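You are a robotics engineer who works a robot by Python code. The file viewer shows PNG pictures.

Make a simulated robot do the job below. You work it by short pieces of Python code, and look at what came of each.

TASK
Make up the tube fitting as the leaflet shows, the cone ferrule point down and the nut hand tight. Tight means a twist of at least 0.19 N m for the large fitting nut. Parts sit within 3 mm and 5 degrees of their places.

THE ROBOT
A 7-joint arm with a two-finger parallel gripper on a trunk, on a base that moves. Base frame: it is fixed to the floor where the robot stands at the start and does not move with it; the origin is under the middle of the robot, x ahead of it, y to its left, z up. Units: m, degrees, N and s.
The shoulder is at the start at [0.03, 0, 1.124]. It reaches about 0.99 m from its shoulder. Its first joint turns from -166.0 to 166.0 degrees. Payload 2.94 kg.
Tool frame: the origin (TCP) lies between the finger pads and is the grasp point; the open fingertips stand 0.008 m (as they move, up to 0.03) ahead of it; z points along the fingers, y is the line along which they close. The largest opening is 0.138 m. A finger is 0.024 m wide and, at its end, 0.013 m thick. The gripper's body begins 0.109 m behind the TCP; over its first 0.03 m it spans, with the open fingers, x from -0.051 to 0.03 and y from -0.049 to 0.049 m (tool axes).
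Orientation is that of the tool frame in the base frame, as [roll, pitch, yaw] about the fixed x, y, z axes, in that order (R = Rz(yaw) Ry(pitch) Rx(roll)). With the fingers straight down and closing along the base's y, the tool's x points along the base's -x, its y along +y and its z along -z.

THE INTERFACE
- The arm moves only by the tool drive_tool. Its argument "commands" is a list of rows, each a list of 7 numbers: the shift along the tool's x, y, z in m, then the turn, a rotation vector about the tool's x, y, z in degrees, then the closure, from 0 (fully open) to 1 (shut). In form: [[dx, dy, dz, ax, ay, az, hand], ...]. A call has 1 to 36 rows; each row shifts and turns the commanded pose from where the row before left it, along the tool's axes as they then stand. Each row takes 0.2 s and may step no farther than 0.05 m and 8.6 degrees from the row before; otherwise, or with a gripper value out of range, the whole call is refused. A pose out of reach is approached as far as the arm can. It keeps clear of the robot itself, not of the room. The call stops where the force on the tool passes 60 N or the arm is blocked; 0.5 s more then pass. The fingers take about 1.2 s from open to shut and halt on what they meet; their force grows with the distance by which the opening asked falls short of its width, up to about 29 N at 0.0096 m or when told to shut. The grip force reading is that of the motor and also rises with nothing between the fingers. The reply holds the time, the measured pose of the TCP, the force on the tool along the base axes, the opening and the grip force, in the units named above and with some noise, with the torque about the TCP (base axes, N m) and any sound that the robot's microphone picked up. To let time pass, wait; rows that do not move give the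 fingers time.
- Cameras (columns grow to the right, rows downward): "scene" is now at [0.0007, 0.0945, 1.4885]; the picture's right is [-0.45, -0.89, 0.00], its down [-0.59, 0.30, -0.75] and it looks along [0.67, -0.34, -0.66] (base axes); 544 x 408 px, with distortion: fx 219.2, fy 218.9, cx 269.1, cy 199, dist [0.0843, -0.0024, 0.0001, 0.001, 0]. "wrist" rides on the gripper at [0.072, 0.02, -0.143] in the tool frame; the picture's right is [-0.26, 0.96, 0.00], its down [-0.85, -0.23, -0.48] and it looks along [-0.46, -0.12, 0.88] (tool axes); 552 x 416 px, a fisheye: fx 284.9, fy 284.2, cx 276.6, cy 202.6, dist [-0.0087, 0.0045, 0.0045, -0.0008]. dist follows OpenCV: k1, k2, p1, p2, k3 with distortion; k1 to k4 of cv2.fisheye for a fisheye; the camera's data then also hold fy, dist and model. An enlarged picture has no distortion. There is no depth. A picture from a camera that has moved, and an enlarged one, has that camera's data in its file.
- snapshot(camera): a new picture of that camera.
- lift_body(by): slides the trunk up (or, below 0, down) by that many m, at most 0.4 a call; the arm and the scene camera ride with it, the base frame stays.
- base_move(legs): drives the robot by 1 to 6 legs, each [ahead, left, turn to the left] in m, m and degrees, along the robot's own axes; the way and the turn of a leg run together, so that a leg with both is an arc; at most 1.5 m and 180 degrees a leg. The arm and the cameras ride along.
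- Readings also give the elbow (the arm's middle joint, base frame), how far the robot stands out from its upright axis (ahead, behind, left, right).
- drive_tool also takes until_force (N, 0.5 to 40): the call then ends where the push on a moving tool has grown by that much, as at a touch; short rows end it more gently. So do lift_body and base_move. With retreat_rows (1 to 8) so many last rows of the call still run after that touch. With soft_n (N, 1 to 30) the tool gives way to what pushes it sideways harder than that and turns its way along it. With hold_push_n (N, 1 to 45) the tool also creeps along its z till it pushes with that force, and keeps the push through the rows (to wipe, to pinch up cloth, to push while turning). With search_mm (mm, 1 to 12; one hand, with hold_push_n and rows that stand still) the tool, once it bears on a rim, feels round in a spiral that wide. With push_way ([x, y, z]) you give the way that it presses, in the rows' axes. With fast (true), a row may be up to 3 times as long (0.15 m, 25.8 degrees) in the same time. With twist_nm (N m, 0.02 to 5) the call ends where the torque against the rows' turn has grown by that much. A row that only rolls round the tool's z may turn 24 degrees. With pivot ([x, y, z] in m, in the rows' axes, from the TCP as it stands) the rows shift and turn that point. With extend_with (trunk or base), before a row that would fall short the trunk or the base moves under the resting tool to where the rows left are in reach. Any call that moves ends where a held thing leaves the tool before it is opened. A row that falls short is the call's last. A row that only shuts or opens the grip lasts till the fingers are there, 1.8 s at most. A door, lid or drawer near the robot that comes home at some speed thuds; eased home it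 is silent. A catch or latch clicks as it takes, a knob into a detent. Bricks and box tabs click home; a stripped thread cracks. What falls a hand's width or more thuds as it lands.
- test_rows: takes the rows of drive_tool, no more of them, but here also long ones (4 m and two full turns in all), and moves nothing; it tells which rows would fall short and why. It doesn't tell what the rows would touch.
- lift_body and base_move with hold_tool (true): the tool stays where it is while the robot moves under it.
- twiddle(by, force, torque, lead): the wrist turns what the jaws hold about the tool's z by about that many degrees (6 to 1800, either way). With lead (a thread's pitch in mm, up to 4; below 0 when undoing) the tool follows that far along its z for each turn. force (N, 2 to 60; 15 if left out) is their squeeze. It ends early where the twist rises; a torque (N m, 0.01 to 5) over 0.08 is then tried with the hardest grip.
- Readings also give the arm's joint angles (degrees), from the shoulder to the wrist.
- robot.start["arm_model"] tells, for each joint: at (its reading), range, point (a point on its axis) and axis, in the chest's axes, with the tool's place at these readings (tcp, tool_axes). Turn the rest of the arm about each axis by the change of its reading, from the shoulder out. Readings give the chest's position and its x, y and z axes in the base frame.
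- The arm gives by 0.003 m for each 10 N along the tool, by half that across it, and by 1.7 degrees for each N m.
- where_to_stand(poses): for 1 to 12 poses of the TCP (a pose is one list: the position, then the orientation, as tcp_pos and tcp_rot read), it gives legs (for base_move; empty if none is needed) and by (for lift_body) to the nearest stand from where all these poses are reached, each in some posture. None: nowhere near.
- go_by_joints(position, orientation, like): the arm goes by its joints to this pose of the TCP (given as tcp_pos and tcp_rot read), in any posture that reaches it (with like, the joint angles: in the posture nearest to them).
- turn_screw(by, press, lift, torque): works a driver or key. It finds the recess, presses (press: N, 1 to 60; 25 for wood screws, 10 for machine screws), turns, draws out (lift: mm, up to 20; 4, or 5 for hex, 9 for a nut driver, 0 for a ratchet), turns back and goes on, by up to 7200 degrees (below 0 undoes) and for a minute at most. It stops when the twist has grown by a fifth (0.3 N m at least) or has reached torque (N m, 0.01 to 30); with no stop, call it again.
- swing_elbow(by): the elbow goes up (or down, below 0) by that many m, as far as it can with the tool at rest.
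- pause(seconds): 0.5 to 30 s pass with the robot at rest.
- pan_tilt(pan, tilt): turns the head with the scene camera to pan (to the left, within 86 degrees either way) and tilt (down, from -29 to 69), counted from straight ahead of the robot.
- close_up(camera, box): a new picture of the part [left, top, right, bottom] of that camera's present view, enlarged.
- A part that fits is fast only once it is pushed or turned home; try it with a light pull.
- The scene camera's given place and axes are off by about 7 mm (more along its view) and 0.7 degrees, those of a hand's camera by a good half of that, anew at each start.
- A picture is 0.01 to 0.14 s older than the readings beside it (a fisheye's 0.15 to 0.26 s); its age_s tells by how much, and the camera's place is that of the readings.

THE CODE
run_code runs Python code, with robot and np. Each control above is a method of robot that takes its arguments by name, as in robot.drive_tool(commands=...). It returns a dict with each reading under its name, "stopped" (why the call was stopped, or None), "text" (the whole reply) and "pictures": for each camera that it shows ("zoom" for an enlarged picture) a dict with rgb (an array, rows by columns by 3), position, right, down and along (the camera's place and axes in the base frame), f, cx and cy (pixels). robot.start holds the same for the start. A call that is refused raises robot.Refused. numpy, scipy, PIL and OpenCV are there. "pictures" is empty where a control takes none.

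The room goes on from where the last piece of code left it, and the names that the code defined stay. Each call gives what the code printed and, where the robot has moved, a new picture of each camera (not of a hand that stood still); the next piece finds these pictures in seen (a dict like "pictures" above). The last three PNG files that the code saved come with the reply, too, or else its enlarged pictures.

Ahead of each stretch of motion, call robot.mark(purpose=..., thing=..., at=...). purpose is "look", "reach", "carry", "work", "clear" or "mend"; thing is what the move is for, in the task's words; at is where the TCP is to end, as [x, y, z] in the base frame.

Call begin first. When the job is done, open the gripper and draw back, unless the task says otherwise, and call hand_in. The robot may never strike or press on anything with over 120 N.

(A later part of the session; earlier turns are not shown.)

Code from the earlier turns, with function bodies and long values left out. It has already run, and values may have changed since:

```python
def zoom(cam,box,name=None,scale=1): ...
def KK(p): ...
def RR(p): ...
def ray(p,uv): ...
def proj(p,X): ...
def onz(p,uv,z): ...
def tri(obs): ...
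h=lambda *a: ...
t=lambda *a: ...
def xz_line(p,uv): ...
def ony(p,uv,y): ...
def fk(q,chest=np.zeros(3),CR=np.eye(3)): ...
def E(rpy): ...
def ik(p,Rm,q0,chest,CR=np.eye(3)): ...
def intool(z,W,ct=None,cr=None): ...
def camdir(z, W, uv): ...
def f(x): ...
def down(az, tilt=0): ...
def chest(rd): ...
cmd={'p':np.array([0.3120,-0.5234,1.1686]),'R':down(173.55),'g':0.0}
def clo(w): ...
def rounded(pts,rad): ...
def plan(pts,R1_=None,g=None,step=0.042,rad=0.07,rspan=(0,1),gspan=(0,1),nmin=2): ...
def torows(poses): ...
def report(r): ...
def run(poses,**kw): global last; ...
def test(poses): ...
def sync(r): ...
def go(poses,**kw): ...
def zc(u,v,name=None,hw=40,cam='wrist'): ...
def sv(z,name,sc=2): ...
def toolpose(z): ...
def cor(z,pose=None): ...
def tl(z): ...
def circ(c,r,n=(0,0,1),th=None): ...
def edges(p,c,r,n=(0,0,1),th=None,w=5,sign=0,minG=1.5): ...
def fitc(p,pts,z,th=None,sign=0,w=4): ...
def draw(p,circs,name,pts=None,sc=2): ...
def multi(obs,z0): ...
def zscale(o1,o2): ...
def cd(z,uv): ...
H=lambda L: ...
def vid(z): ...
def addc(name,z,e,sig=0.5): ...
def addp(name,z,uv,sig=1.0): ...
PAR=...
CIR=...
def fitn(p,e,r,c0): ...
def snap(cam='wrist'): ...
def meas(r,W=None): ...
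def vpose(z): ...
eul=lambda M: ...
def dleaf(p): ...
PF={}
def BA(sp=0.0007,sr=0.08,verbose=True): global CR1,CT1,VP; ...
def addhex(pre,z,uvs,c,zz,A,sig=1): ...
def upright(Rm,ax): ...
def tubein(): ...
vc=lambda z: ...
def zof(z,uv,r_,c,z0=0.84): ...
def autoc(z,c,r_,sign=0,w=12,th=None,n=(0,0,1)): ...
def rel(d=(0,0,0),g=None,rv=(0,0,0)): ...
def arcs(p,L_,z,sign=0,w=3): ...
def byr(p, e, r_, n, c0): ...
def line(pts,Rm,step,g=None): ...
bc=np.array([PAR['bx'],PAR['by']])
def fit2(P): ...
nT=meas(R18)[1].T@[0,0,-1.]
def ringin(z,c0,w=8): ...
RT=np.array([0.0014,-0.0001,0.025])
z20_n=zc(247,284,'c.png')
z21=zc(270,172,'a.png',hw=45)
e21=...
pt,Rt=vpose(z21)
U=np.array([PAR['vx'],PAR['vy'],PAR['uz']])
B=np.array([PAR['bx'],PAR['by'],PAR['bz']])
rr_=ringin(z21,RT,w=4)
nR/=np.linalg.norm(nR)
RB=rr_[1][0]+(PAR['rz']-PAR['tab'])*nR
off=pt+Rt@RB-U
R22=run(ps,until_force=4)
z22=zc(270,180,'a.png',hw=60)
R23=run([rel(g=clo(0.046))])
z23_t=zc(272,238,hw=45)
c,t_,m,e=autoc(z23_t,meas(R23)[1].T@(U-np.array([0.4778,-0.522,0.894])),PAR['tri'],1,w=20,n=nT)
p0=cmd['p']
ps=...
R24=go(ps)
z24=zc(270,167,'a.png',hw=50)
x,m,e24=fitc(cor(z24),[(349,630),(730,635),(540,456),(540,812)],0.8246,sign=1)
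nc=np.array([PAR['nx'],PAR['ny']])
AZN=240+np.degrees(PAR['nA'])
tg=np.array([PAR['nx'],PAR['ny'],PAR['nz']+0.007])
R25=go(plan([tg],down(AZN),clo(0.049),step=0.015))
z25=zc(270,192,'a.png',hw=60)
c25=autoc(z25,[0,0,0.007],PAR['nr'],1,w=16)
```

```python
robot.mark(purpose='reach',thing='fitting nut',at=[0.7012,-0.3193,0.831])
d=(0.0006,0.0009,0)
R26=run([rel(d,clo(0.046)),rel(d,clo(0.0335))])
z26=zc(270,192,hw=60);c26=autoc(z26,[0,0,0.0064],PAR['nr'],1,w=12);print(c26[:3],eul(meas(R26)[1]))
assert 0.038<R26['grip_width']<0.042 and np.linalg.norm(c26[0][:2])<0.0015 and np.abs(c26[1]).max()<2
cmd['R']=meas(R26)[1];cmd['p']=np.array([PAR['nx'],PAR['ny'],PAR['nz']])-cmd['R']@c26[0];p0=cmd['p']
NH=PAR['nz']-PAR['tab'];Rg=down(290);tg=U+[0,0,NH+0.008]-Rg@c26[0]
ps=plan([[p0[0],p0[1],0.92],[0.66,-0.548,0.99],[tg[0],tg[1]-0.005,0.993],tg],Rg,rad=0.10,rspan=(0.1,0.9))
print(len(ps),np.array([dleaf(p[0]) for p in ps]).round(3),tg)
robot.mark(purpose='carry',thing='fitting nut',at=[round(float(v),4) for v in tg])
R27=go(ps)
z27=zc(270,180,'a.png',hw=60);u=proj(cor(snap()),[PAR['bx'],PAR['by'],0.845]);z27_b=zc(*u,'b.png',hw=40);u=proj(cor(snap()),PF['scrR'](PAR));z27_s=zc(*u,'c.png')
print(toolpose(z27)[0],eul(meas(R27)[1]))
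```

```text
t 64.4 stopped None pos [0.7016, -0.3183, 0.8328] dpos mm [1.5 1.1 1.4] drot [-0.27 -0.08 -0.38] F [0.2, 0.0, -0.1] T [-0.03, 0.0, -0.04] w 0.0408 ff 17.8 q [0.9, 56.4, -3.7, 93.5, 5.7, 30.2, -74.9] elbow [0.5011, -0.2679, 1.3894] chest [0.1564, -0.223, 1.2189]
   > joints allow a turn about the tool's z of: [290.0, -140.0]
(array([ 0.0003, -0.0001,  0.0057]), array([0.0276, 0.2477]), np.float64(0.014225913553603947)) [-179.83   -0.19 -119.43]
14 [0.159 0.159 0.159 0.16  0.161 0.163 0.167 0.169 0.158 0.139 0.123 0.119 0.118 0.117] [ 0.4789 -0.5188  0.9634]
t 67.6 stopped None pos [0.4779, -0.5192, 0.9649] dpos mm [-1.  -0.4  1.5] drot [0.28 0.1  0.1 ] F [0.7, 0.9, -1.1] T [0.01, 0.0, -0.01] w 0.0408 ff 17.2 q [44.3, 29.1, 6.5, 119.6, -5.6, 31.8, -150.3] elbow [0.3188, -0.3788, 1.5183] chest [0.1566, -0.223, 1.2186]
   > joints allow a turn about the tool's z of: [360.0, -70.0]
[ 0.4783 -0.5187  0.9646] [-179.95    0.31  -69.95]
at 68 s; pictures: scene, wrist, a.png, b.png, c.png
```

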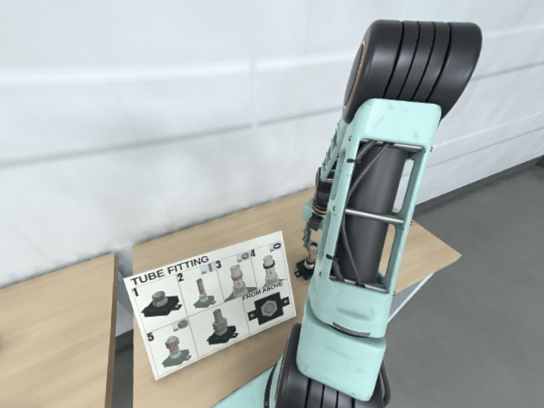

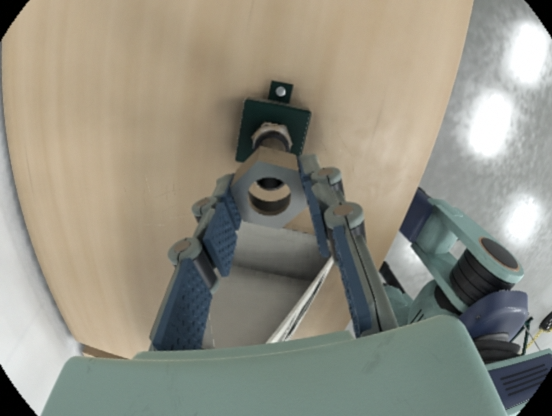

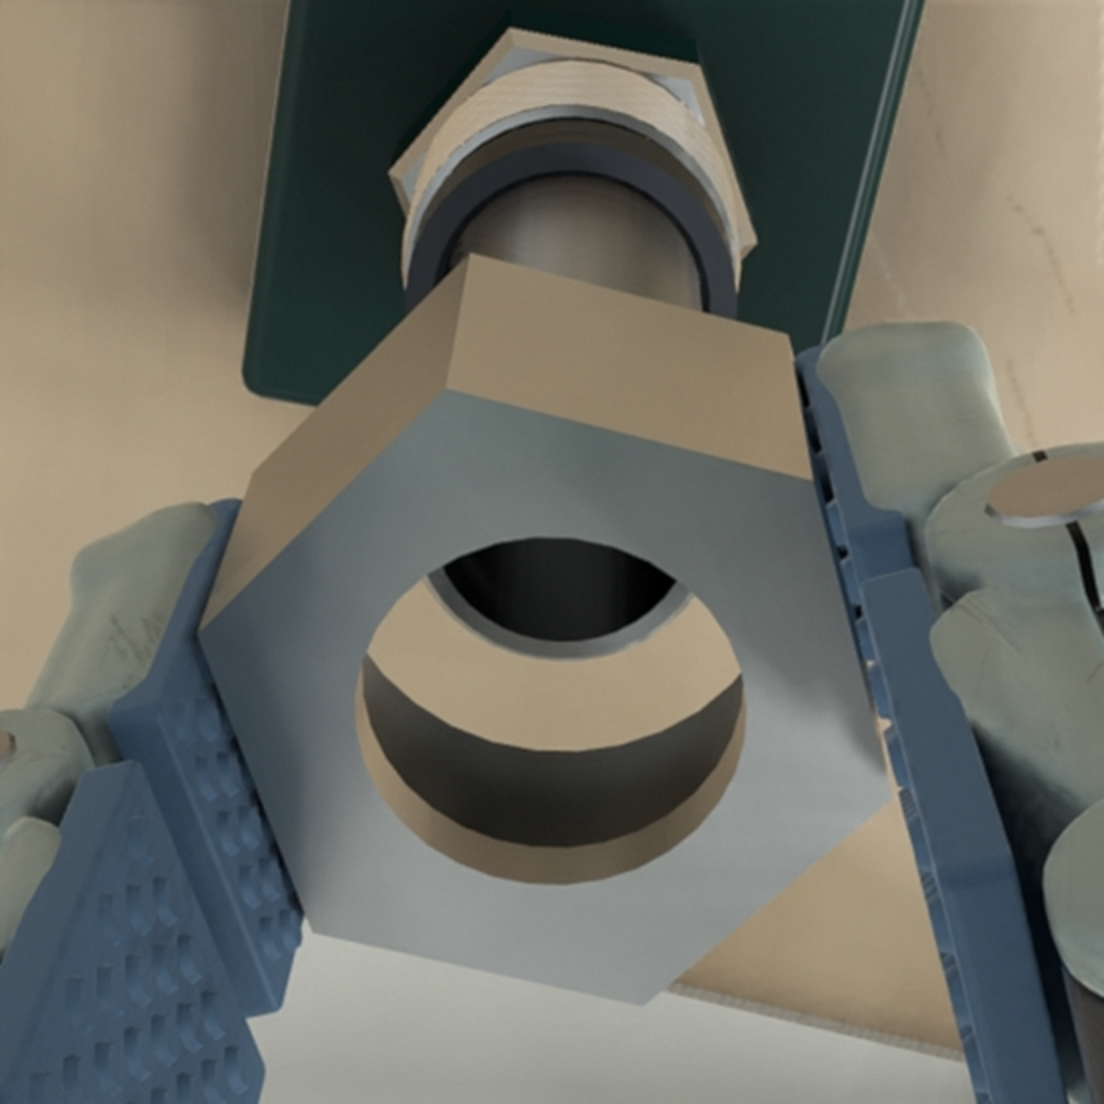

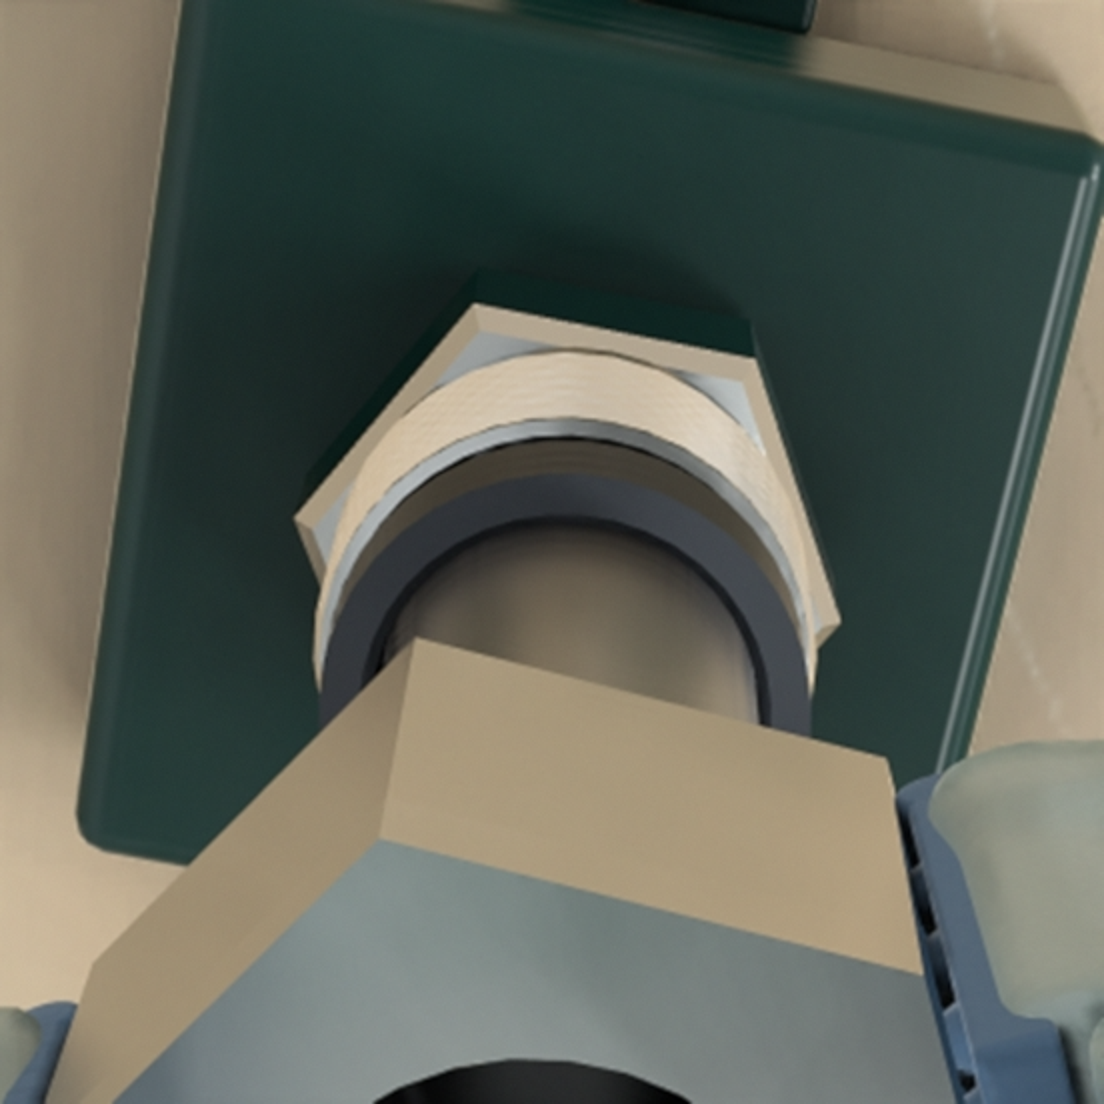

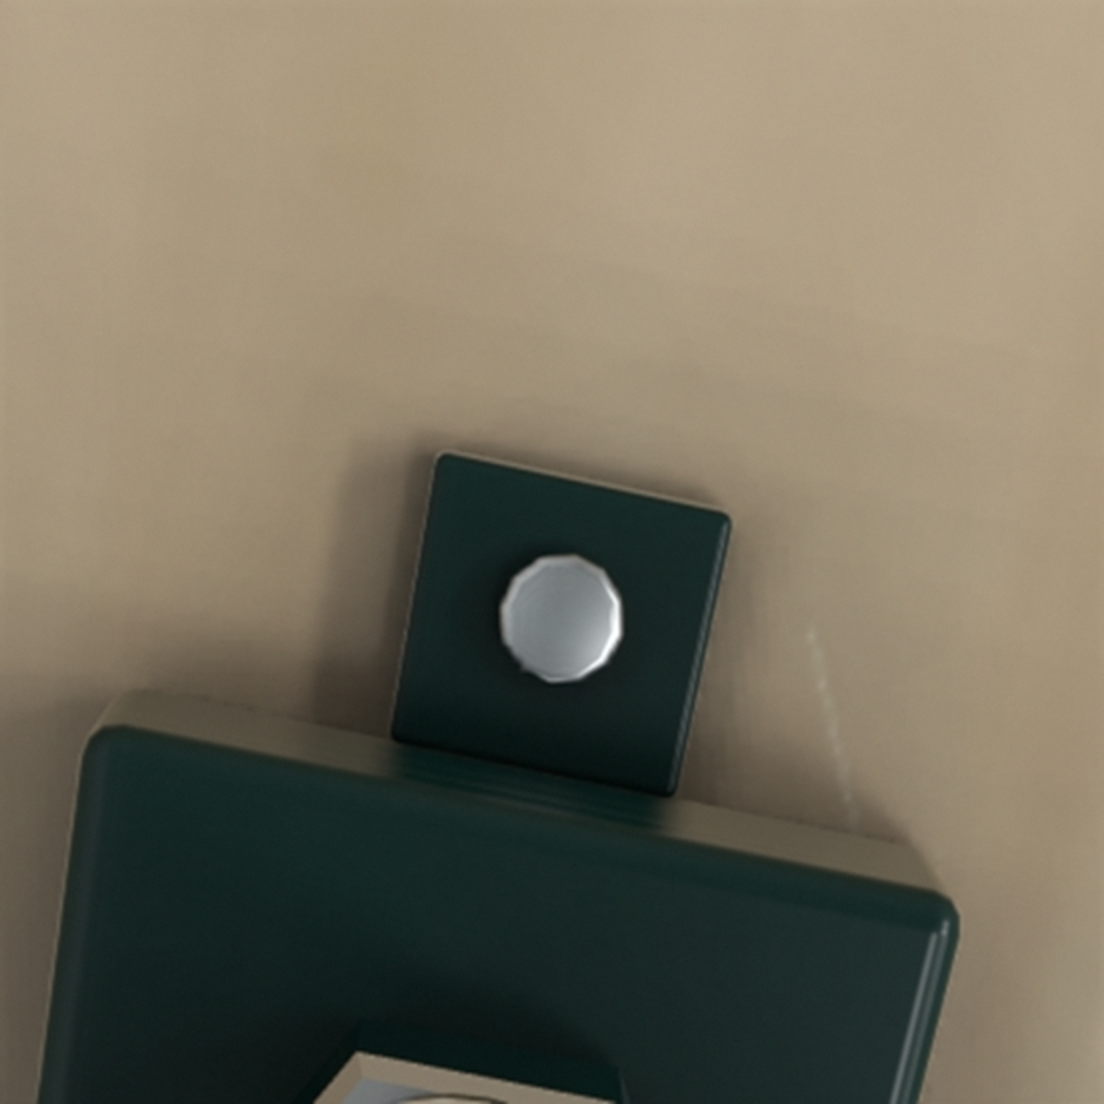

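```python
bc=np.array([PAR['bx'],PAR['by']])
x,m,e27=arcs(cor(z27),[[(452,580),(480,612),(520,634),(562,641),(610,631),(645,611),(668,590)]],0.9216,1);print(x,m,len(e27))
PAR.update(wx=PAR['vx'],wy=PAR['vy']);CIR['tube4']=lambda P:(P['wx'],P['wy'],P['uz'],P['tri']);addc('tube4',z27,e27,.75)
addhex('hex',z27_b,[(475,303),(294,518),(756,358),(841,620)],bc,0.835,PAR['hA']);addp('scrR',z27_s,h(561,619))
BA(verbose=False);pt,Rt=vpose(z27);U=np.array([PAR['wx'],PAR['wy'],PAR['uz']]);B=np.array([PAR['bx'],PAR['by'],PAR['bz']]);print(pt,eul(Rt),U,B)
print('ring top z',zof(z27_b,h(570,474),PAR['rro'],B[:2],0.868))
c26=autoc(z26,[0,0,0.0058],PAR['nr'],1,w=6);c27=autoc(z27,c26[0],PAR['nr'],0,w=3);print(c26[:3],c27[:3])
NT=c26[0];print('offset',(pt+Rt@NT-U)*1000)
assert np.linalg.norm((pt+Rt@NT-U)[:2])<0.003
cmd['p'],cmd['R']=pt,Rt;Rg=down(290);tg=U+[0,0,0.0085]-Rg@NT
robot.mark(purpose='carry',thing='fitting nut',at=[round(float(v),4) for v in tg])
R28=run(plan([np.r_[tg[:2],pt[2]-0.008],tg],Rg,step=0.008,rspan=(0,0.5)))
z28=zc(270,185,'a.png',hw=45);z28_b=zc(271,140,'b.png',hw=40)
```

```text
[ 0.4782 -0.5165  0.0102] 0.015529958091394652 41
hex 5 -65 0.0178; hex 0 1 0.0198; hex 4 -132 0.0188; hex 3 167 0.0213; 
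[ 0.4786 -0.5209  0.965 ] [-179.98    0.29  -70.  ] [ 0.4785 -0.5188  0.9217] [ 0.4787 -0.5192  0.8572]
ring top z 0.8695831888448007
(array([ 0.0005, -0.    ,  0.0055]), array([0.0345, 0.259 ]), np.float64(0.014135254796114084)) (array([0.0006, 0.    , 0.0053]), array([0.136 , 0.2143]), np.float64(0.015392644637885963))
offset [ 0.3175 -2.467  37.8158]
t 69.4 stopped None pos [0.4807, -0.5169, 0.935] dpos mm [ 2.4  1.5 -0.7] drot [-0.12 -0.26 -0.1 ] F [1.1, -0.5, -0.5] T [-0.01, 0.03, 0.0] w 0.0408 ff 17.6 q [43.6, 32.7, 6.0, 120.3, -6.5, 27.0, -149.2] elbow [0.3325, -0.3952, 1.502] chest [0.1565, -0.223, 1.2186]
   > joints allow a turn about the tool's z of: [360.0, -70.0]
at 69 s; pictures: scene, wrist, a.png, b.png
```

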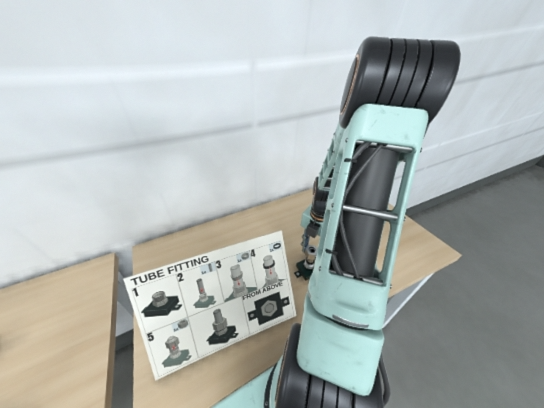

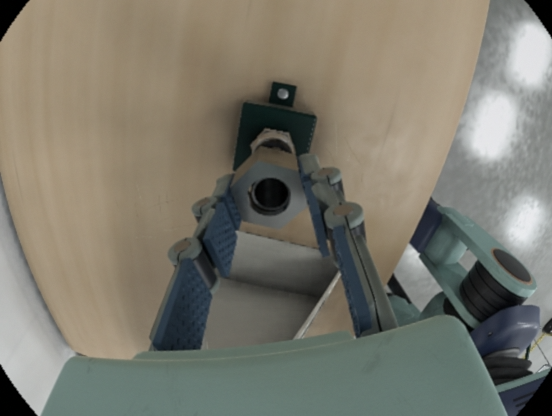

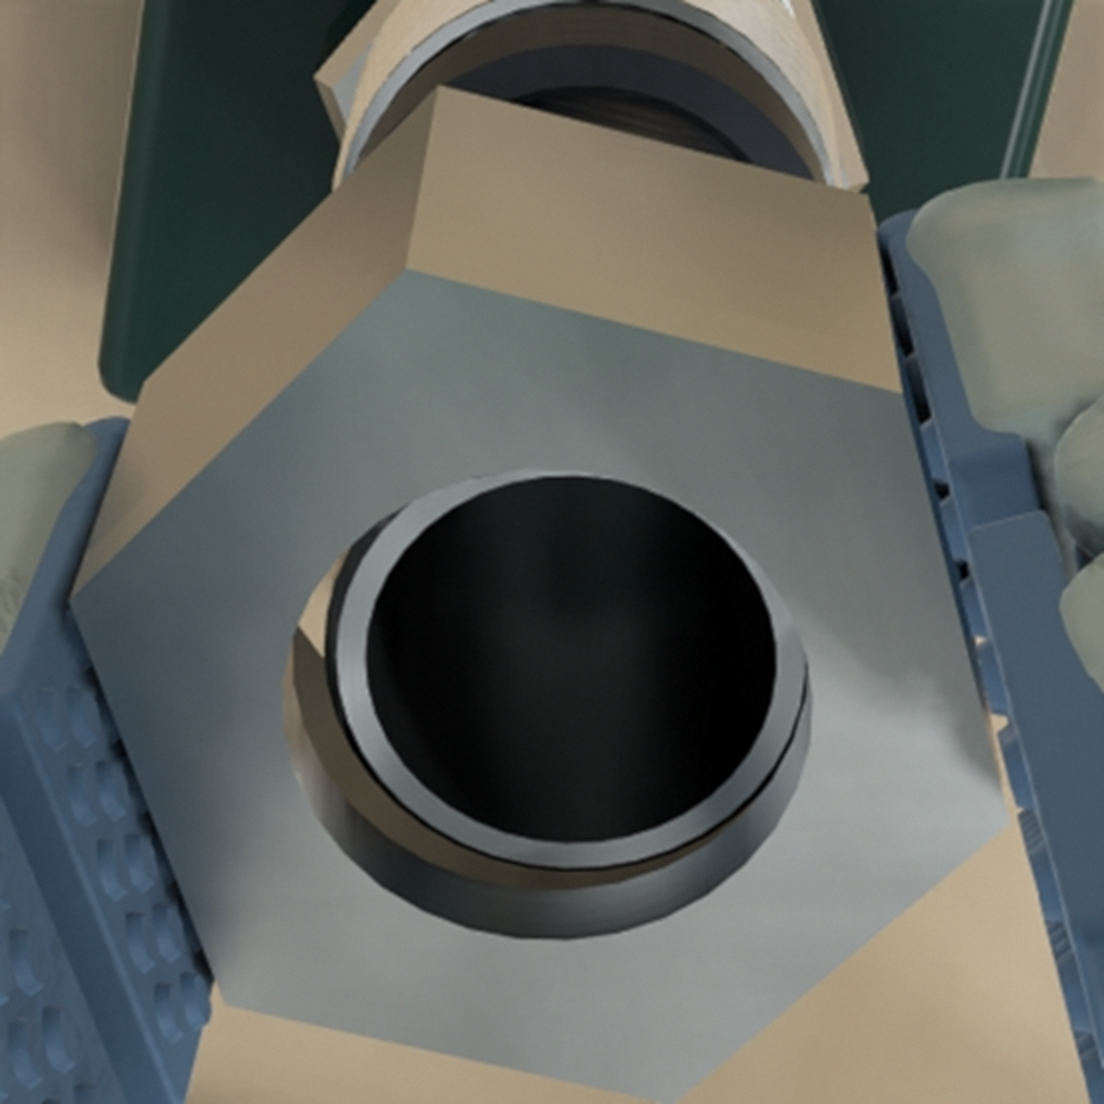

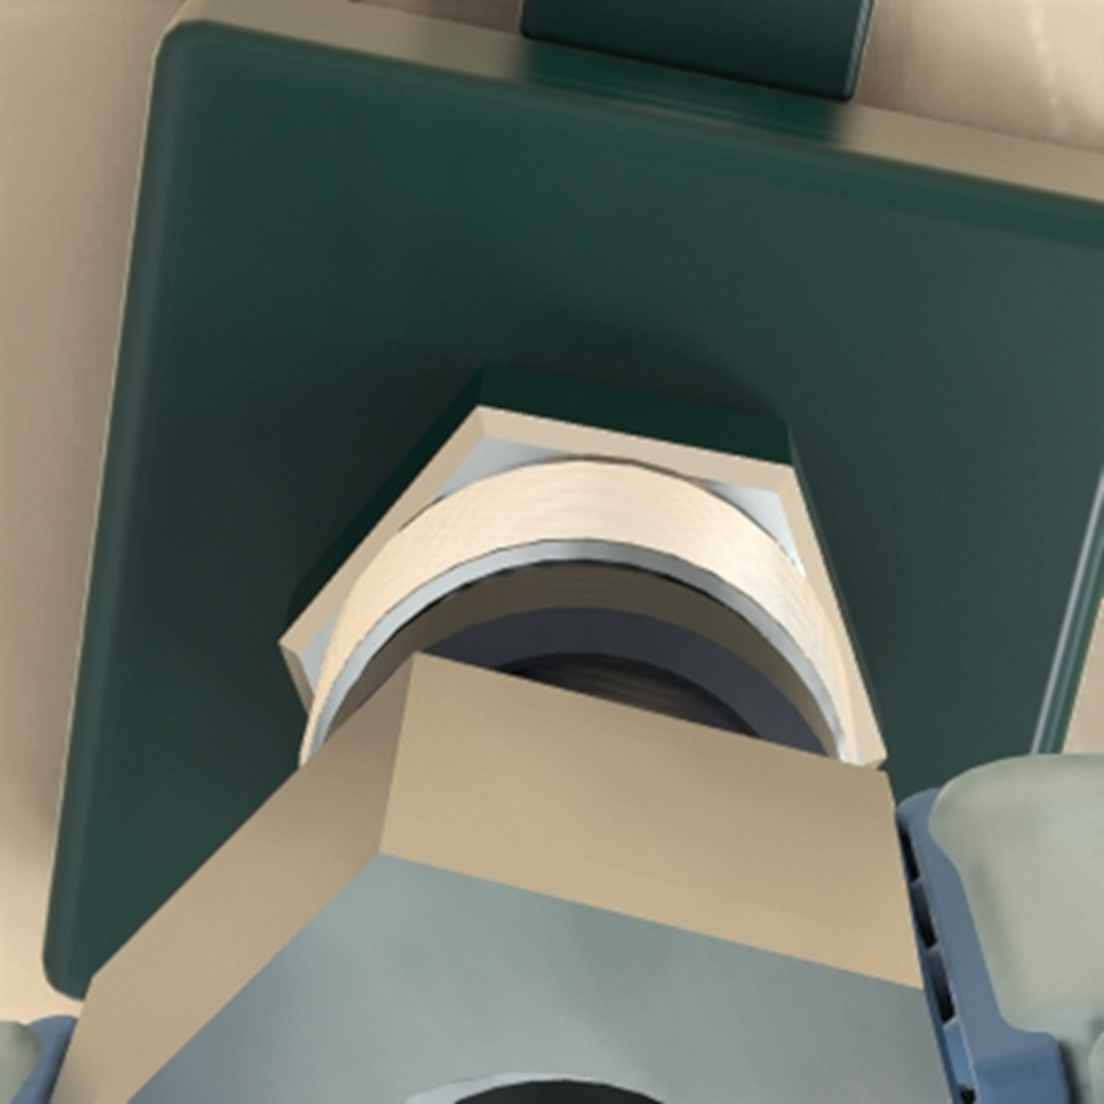

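```python
x,m,e28=fitc(cor(z28),[(367,658),(777,658),(570,475),(572,842)],0.9217,sign=1);print(x,m)
addc('tube4',z28,e28,.75);addhex('hex',z28_b,[(479,405),(278,642),(794,465),(886,755)],bc,0.835,PAR['hA'])
BA(verbose=False);pt,Rt=vpose(z28);U=np.array([PAR['wx'],PAR['wy'],PAR['uz']]);B=np.array([PAR['bx'],PAR['by'],PAR['bz']]);print(pt,eul(Rt),U,B)
NT=autoc(z26,[0,0,0.0056],PAR['nr'],1,w=6)[0];off=pt+Rt@NT-U;print(NT,'offset',off*1000)
assert np.linalg.norm(off[:2])<0.0025 and off[2]>0.006
cmd['p'],cmd['R']=pt,Rt
ps=line([U+[0,0,0.0065]-Rt@NT,U-[0,0,0.001]-Rt@NT,np.r_[B[:2],0.890]-Rt@NT,np.r_[B[:2],0.875]-Rt@NT],Rt,[0.001,0.002,0.005,0.0025])
robot.mark(purpose='carry',thing='fitting nut',at=[0.4786,-0.519,0.888])
R29=run(ps,until_force=4);print(len(ps))
z29=zc(270,185,'a.png',hw=70);z29_t=zc(270,230,'b.png',hw=45);zs29=zoom('scene',[275,235,345,290],'c.png',2);print(toolpose(z29)[0],eul(meas(R29)[1]))
```

```text
[ 0.4785 -0.5198  0.0103] 0.011048084135009337
hex 5 -68 0.0211; hex 0 -9 0.0204; hex 4 -125 0.0213; hex 3 176 0.0205; 
[ 0.4793 -0.5191  0.934 ] [-179.72   -0.14  -70.14] [ 0.4785 -0.5188  0.9216] [ 0.4788 -0.5192  0.8571]
[ 0.0005 -0.      0.0055] offset [ 1.0229 -0.6688  6.9449]
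t 70.8 stopped stopped in row 5: the force on the tool changed by as much as was asked; the commanded pose now lies on the row's line, as far along as the tool got pos [0.4795, -0.5172, 0.935] dpos mm [ 1.   1.6 54.5] drot [-0.02 -0.13  0.14] F [0.9, 0.2, 0.9] T [-0.03, 0.0, -0.02] w 0.0408 ff 17.3 q [43.7, 32.7, 6.0, 120.5, -6.6, 26.8, -149.2] elbow [0.3325, -0.3952, 1.502] chest [0.1565, -0.223, 1.2186]
   > joints allow a turn about the tool's z of: [360.0, -70.0]
   > stopped in row 5: the force on the tool changed by as much as was asked; the commanded pose now lies on the row's line, as far along as the tool got
20
[ 0.4783 -0.5164  0.9341] [-179.61   -0.13  -70.01]
at 71 s; pictures: scene, wrist, a.png, b.png, c.png
```

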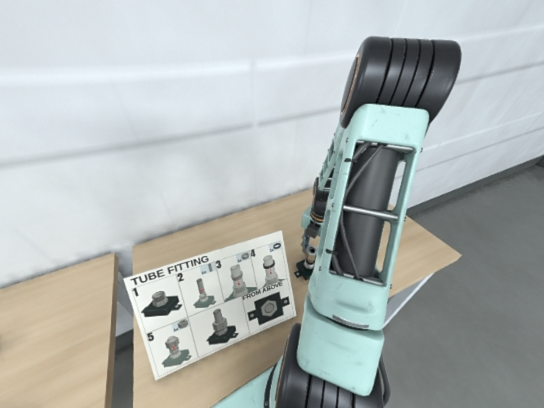

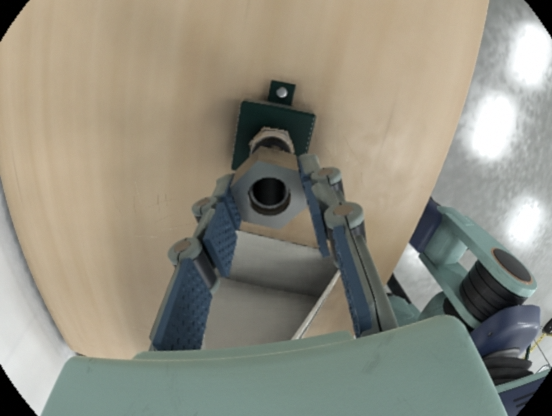

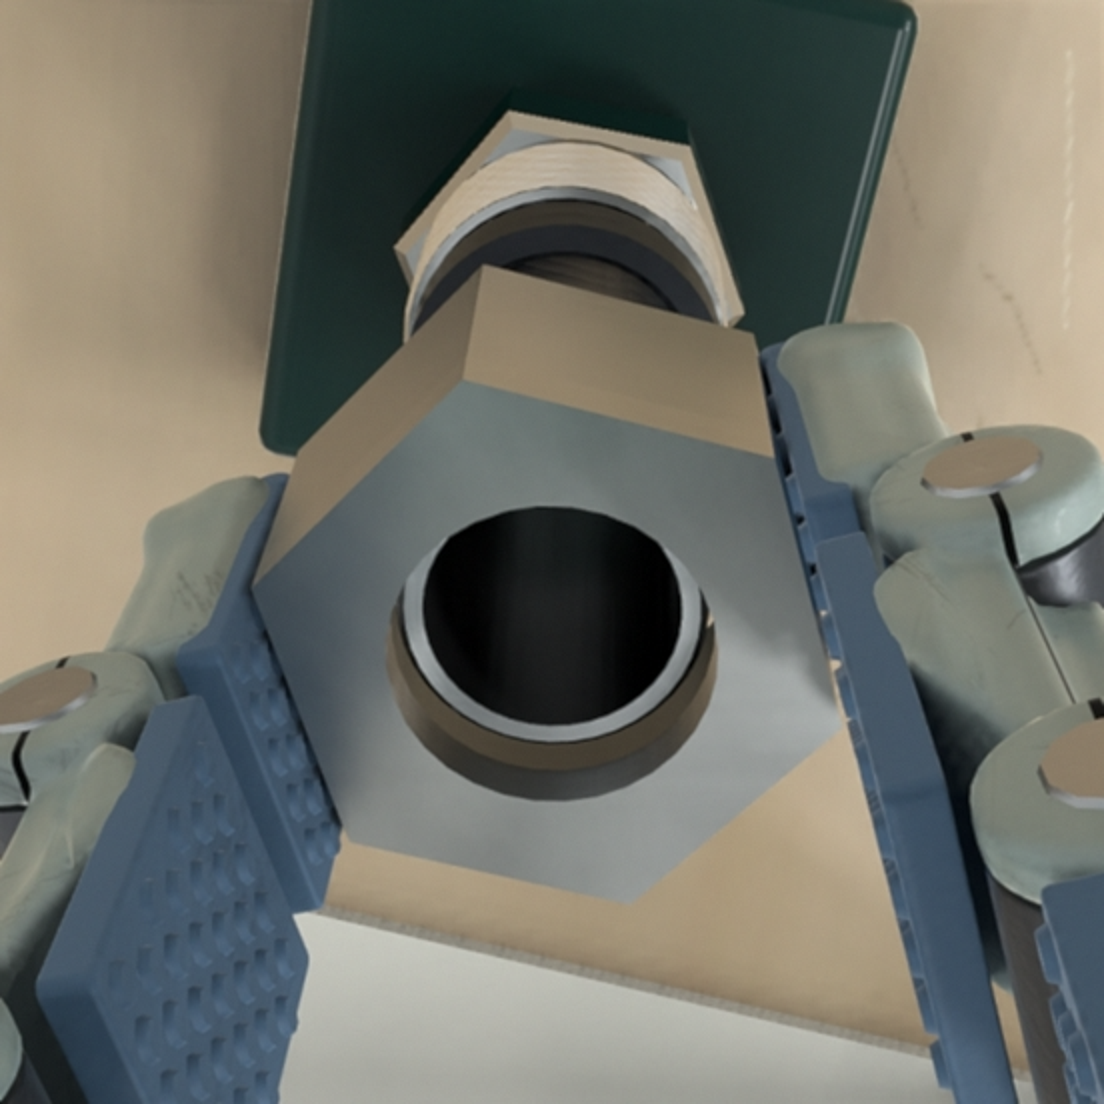

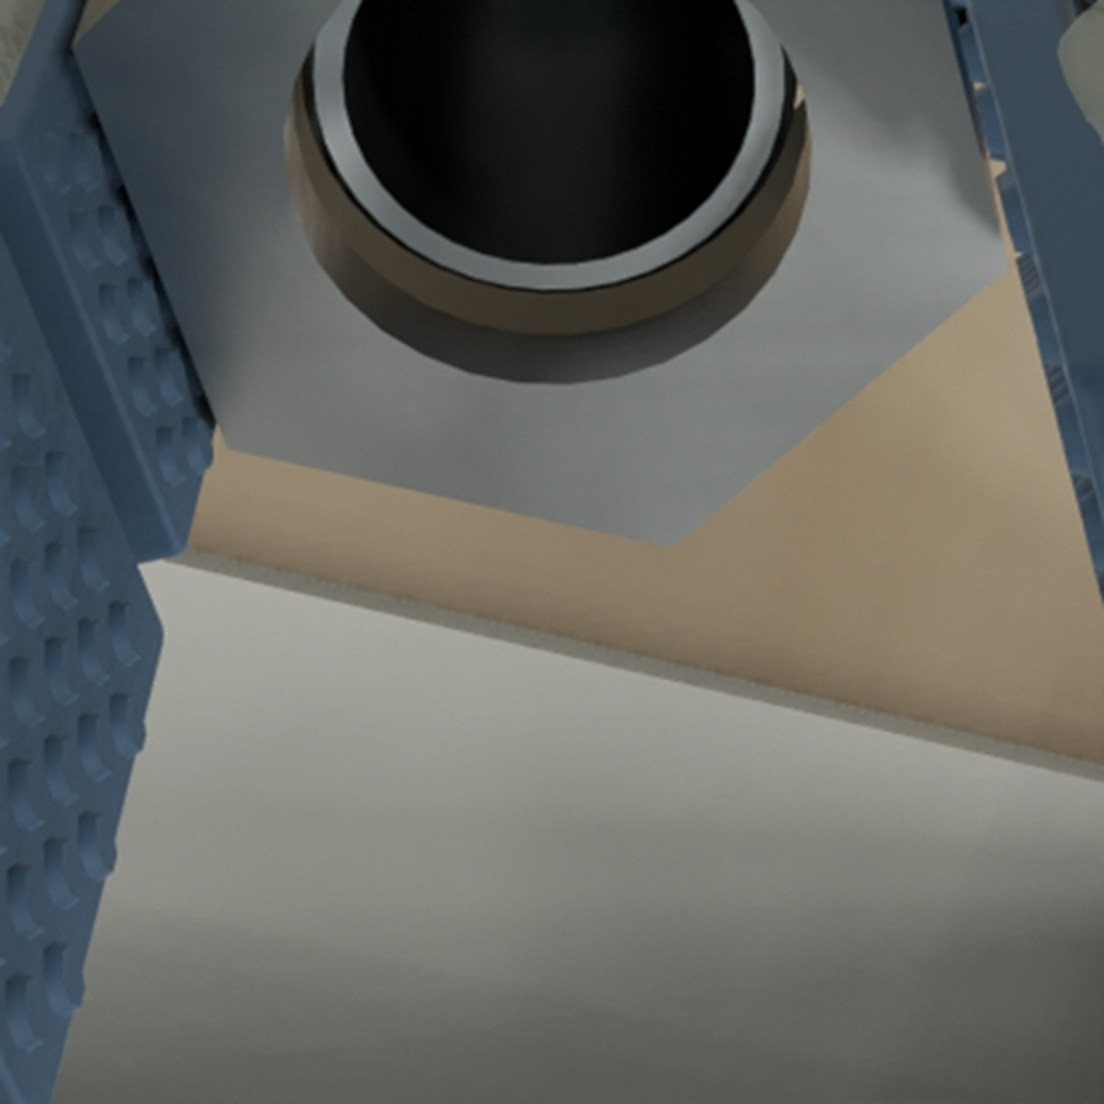

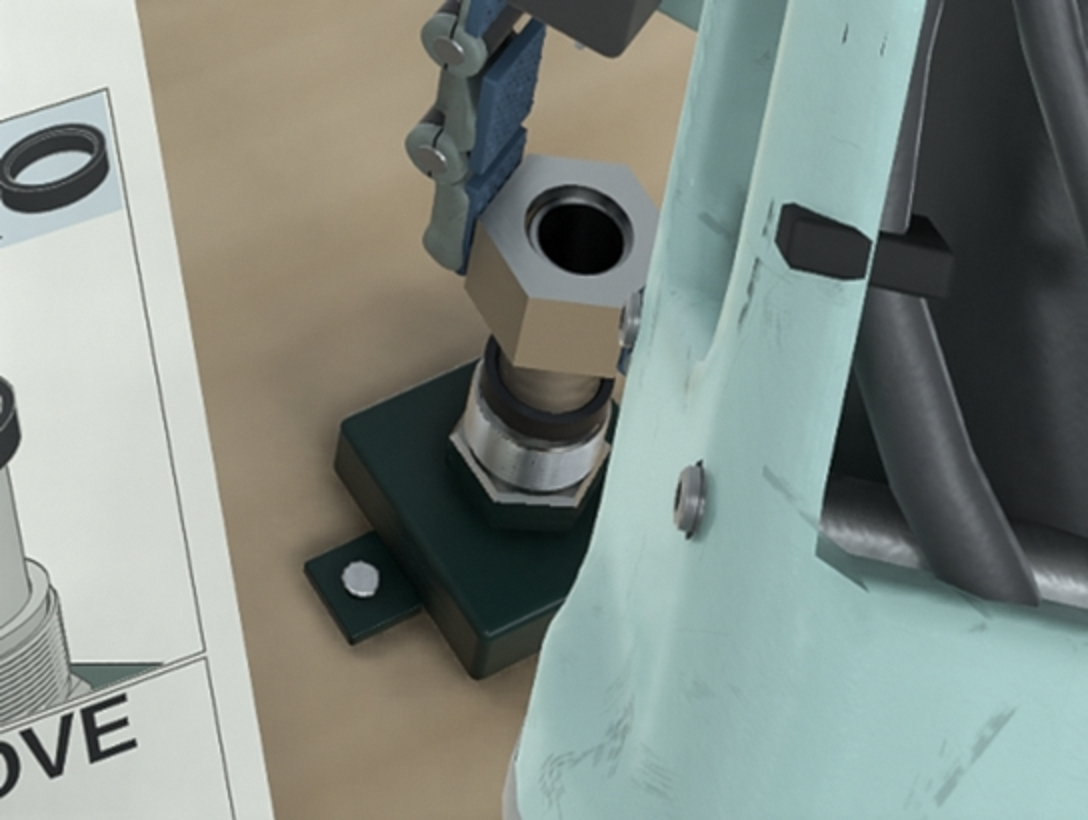

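```python
z29=zc(270,185,'a.png',hw=45)
def tube_in_tool(z,c0,th=None,w=8,r=None):
    p=tl(z);c=np.array(c0,float);n=meas(last if r is None else r)[1].T@[0,0,-1.]
    for ww in (w,3,2):
        e=edges(p,c,PAR['tri'],n=n,th=th,w=ww,sign=1);c=byr(p,e,PAR['tri'],n,c)
    return c,e
THf=np.radians(np.arange(85,310,3))
c,e29=tube_in_tool(z29,[0.0017,0.0003,0.0125],THf);print(c,tube_in_tool(z28,[0.0,0.001,0.0125],THf,r=R28)[0])
print(autoc(z29,NT,PAR['nr'],1,w=3,th=np.radians(np.r_[np.arange(115,270,3),np.arange(-15,45,3)]))[:3])
zs=zoom('scene',[300,240,325,260],'b.png',2)
```

```text
[0.0015 0.0001 0.0116] [-0.0005  0.0008  0.0123]
(array([ 0.0004, -0.0001,  0.0057]), array([-0.0816,  0.0873]), np.float64(0.011477276223430602))
at 71 s; pictures: a.png, b.png
```

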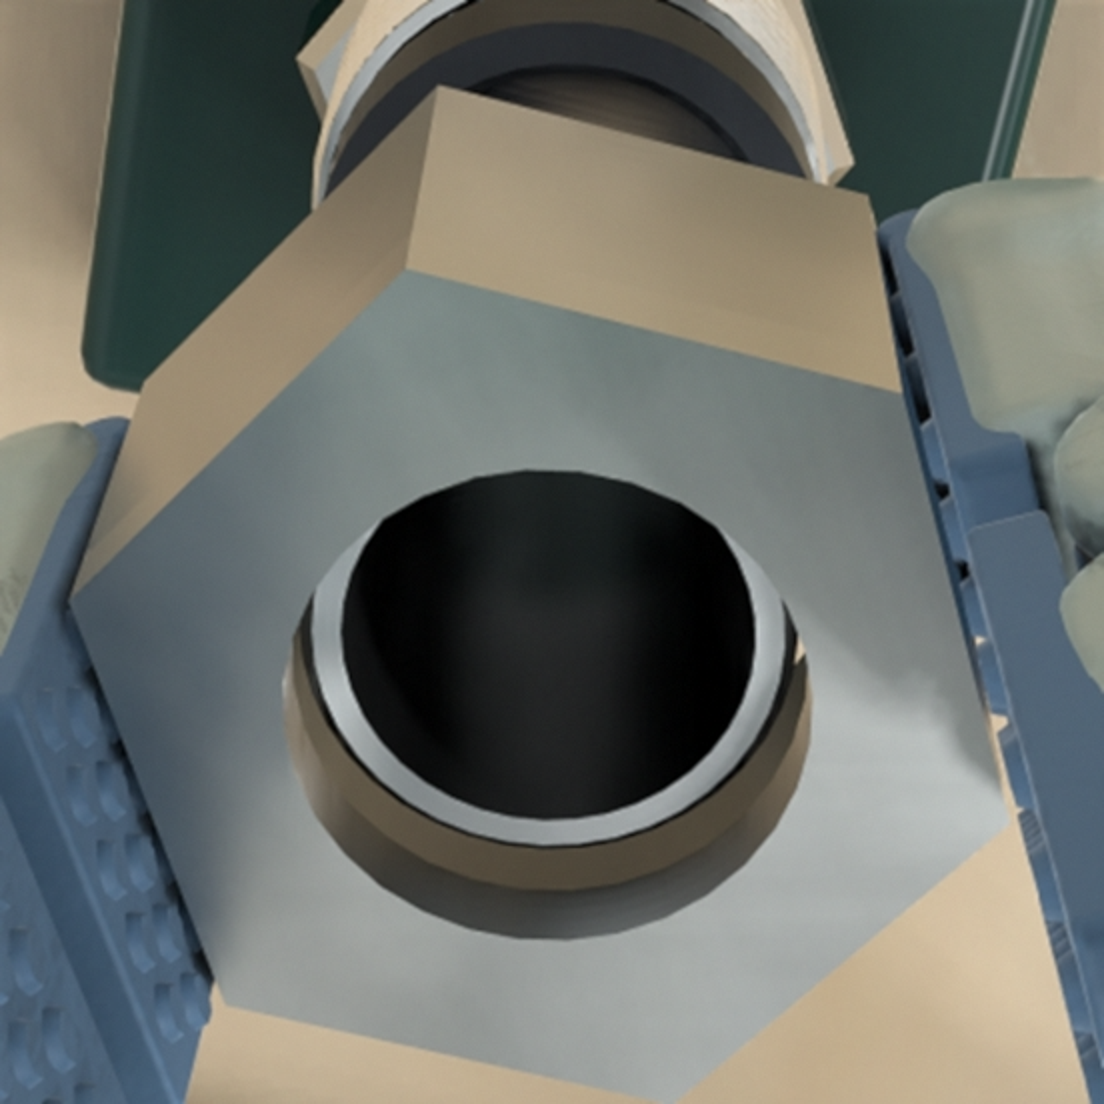

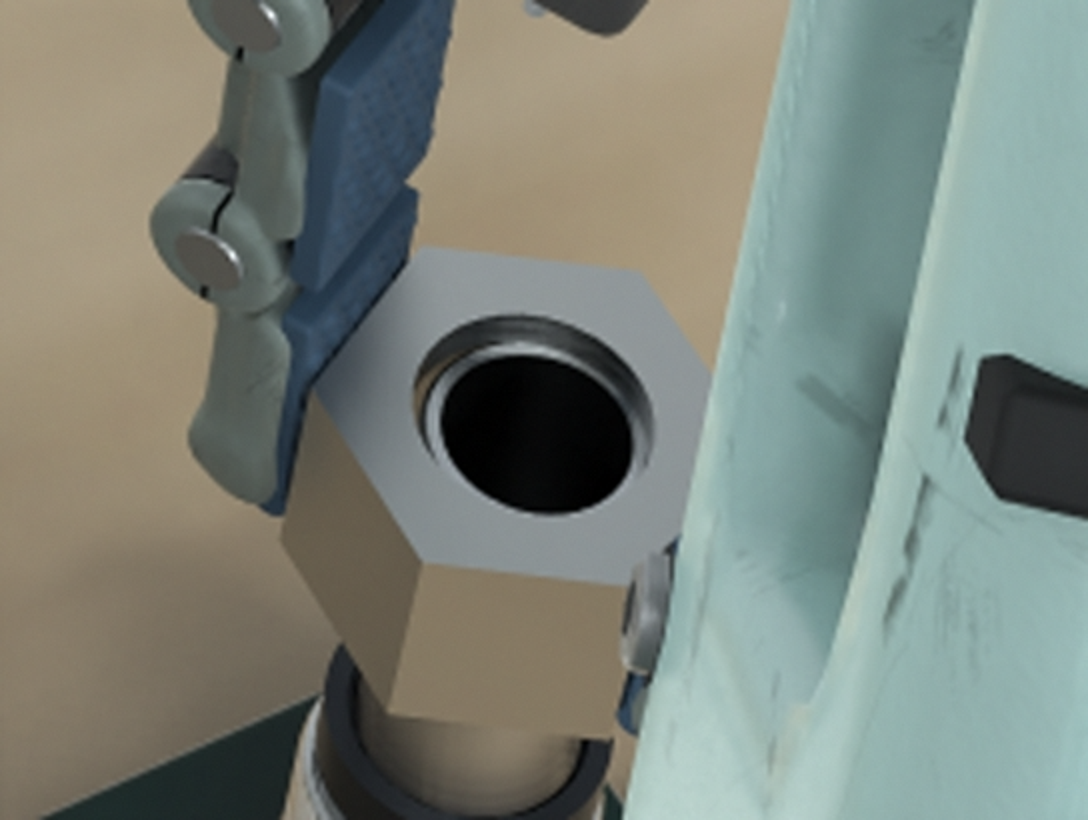

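```python
cmd['R']=meas(R29)[1];cmd['p']=U-cmd['R']@c
robot.mark(purpose='carry',thing='fitting nut',at=[0.4786,-0.519,0.888])
R30=run([rel((0.0009,0.0001,-0.0002))])
z30=zc(270,185,'a.png',hw=45);c30,_=tube_in_tool(z30,[0.0006,0.0,0.0118],THf,w=12);print(c30,c30-NT)
```

```text
t 71.1 stopped None pos [0.4795, -0.5172, 0.935] dpos mm [1.2 1.  1.6] drot [0.05 0.23 0.  ] F [-0.4, -0.2, 0.1] T [0.02, 0.02, -0.01] w 0.0408 ff 16.9 q [43.7, 32.7, 6.0, 120.5, -6.6, 26.8, -149.2] elbow [0.3325, -0.3952, 1.502] chest [0.1565, -0.223, 1.2186]
   > joints allow a turn about the tool's z of: [360.0, -70.0]
[0.0015 0.0002 0.0116] [0.0011 0.0002 0.0061]
at 71 s; pictures: scene, wrist, a.png
```

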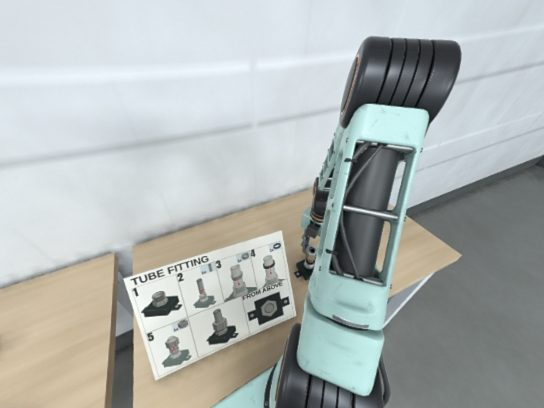

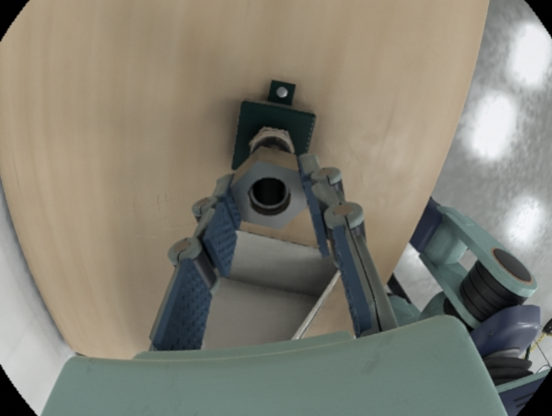

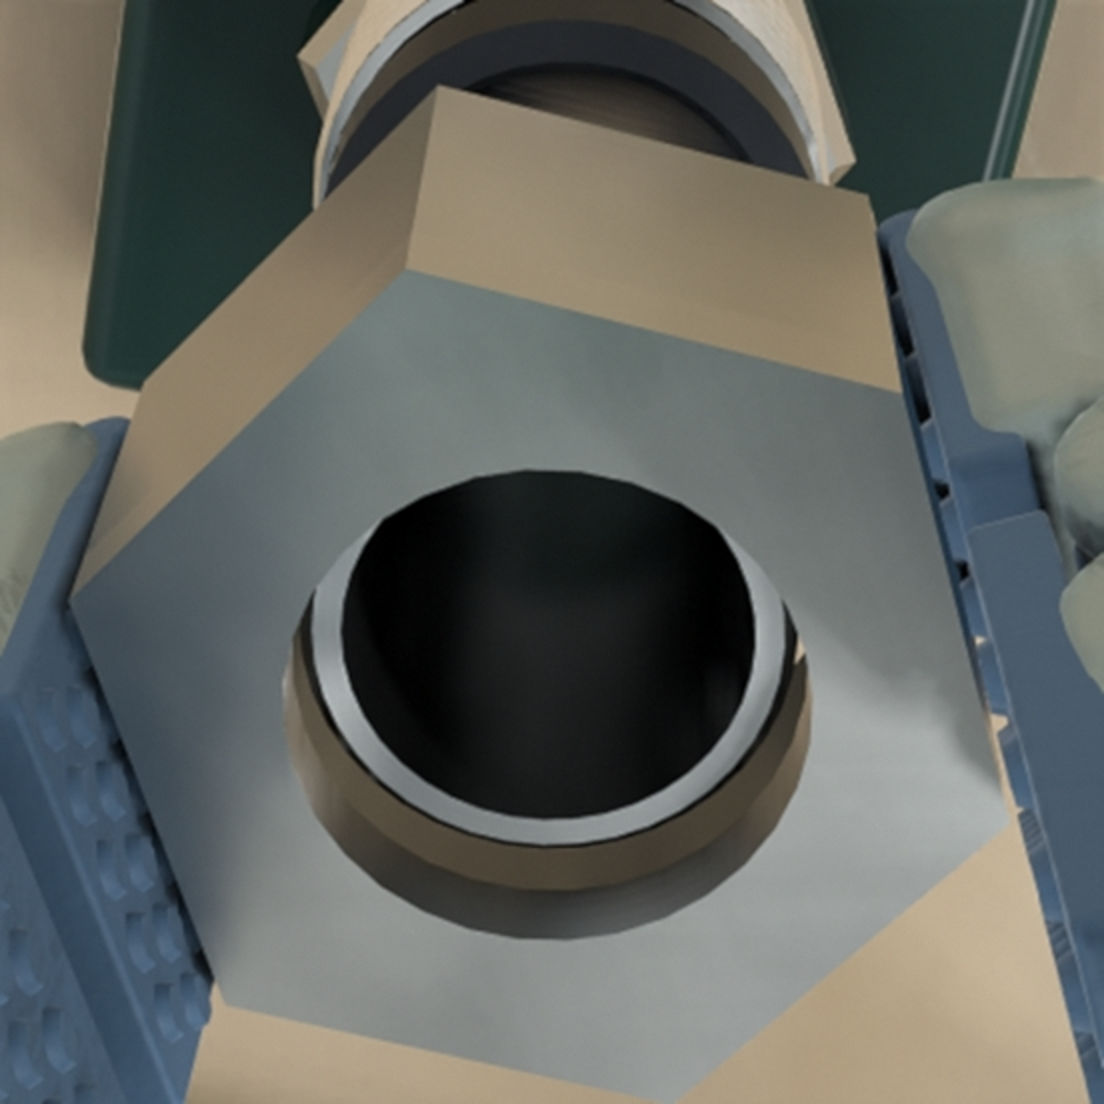

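```python
z30=zc(270,185,'a.png',hw=45);c30,_=tube_in_tool(z30,[0.001,0.0,0.0118],THf,w=12);print(c30,c30-NT,z30['age_s'],toolpose(z30)[0])
```

```text
[0.0015 0.0002 0.0116] [0.0011 0.0002 0.0061] 0.203 [ 0.4783 -0.5163  0.9341]
at 71 s; pictures: a.png
```

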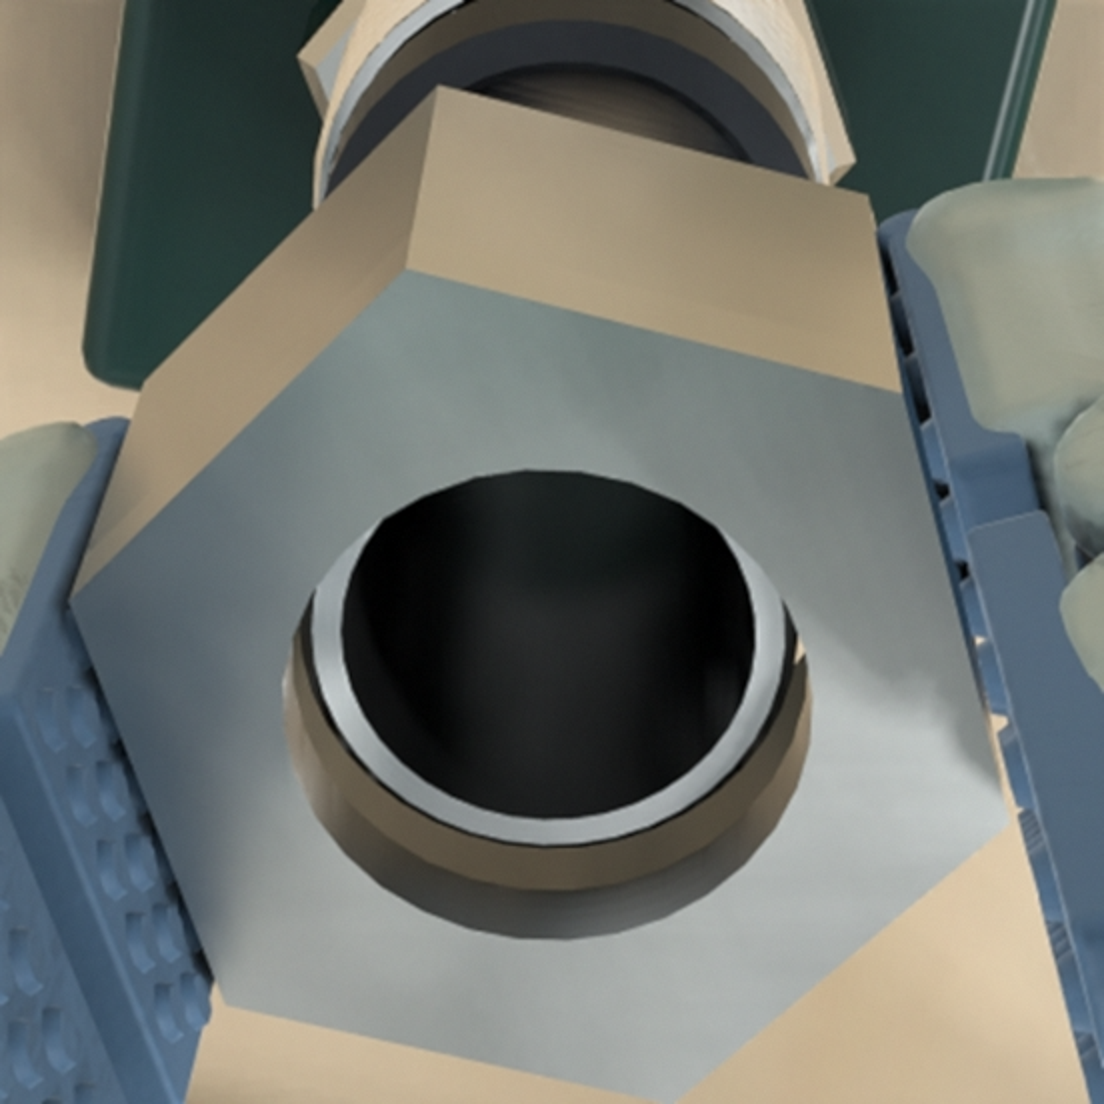

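```python
last=robot.pause(seconds=0.5);report(last)
z30=zc(270,185,'a.png',hw=45);c30,_=tube_in_tool(z30,[0.001,0.0,0.0118],THf,w=12);print(c30,c30-NT,z30['age_s'],toolpose(z30)[0])
```

```text
t 71.6 stopped None pos [0.4794, -0.5171, 0.935] dpos mm [1.1 1.1 1.6] drot [0.05 0.23 0.  ] F [0.4, 0.3, 0.4] T [-0.05, -0.01, 0.0] w 0.0408 ff 17.1 q [43.7, 32.7, 6.0, 120.6, -6.6, 26.8, -149.2] elbow [0.3325, -0.3952, 1.502] chest [0.1565, -0.223, 1.2186]
   > mean force: [0.23, -0.2, 0.05]
[0.0015 0.0002 0.0116] [0.0011 0.0002 0.0061] 0.21 [ 0.4782 -0.5163  0.9341]
at 72 s; pictures: scene, wrist, a.png
```

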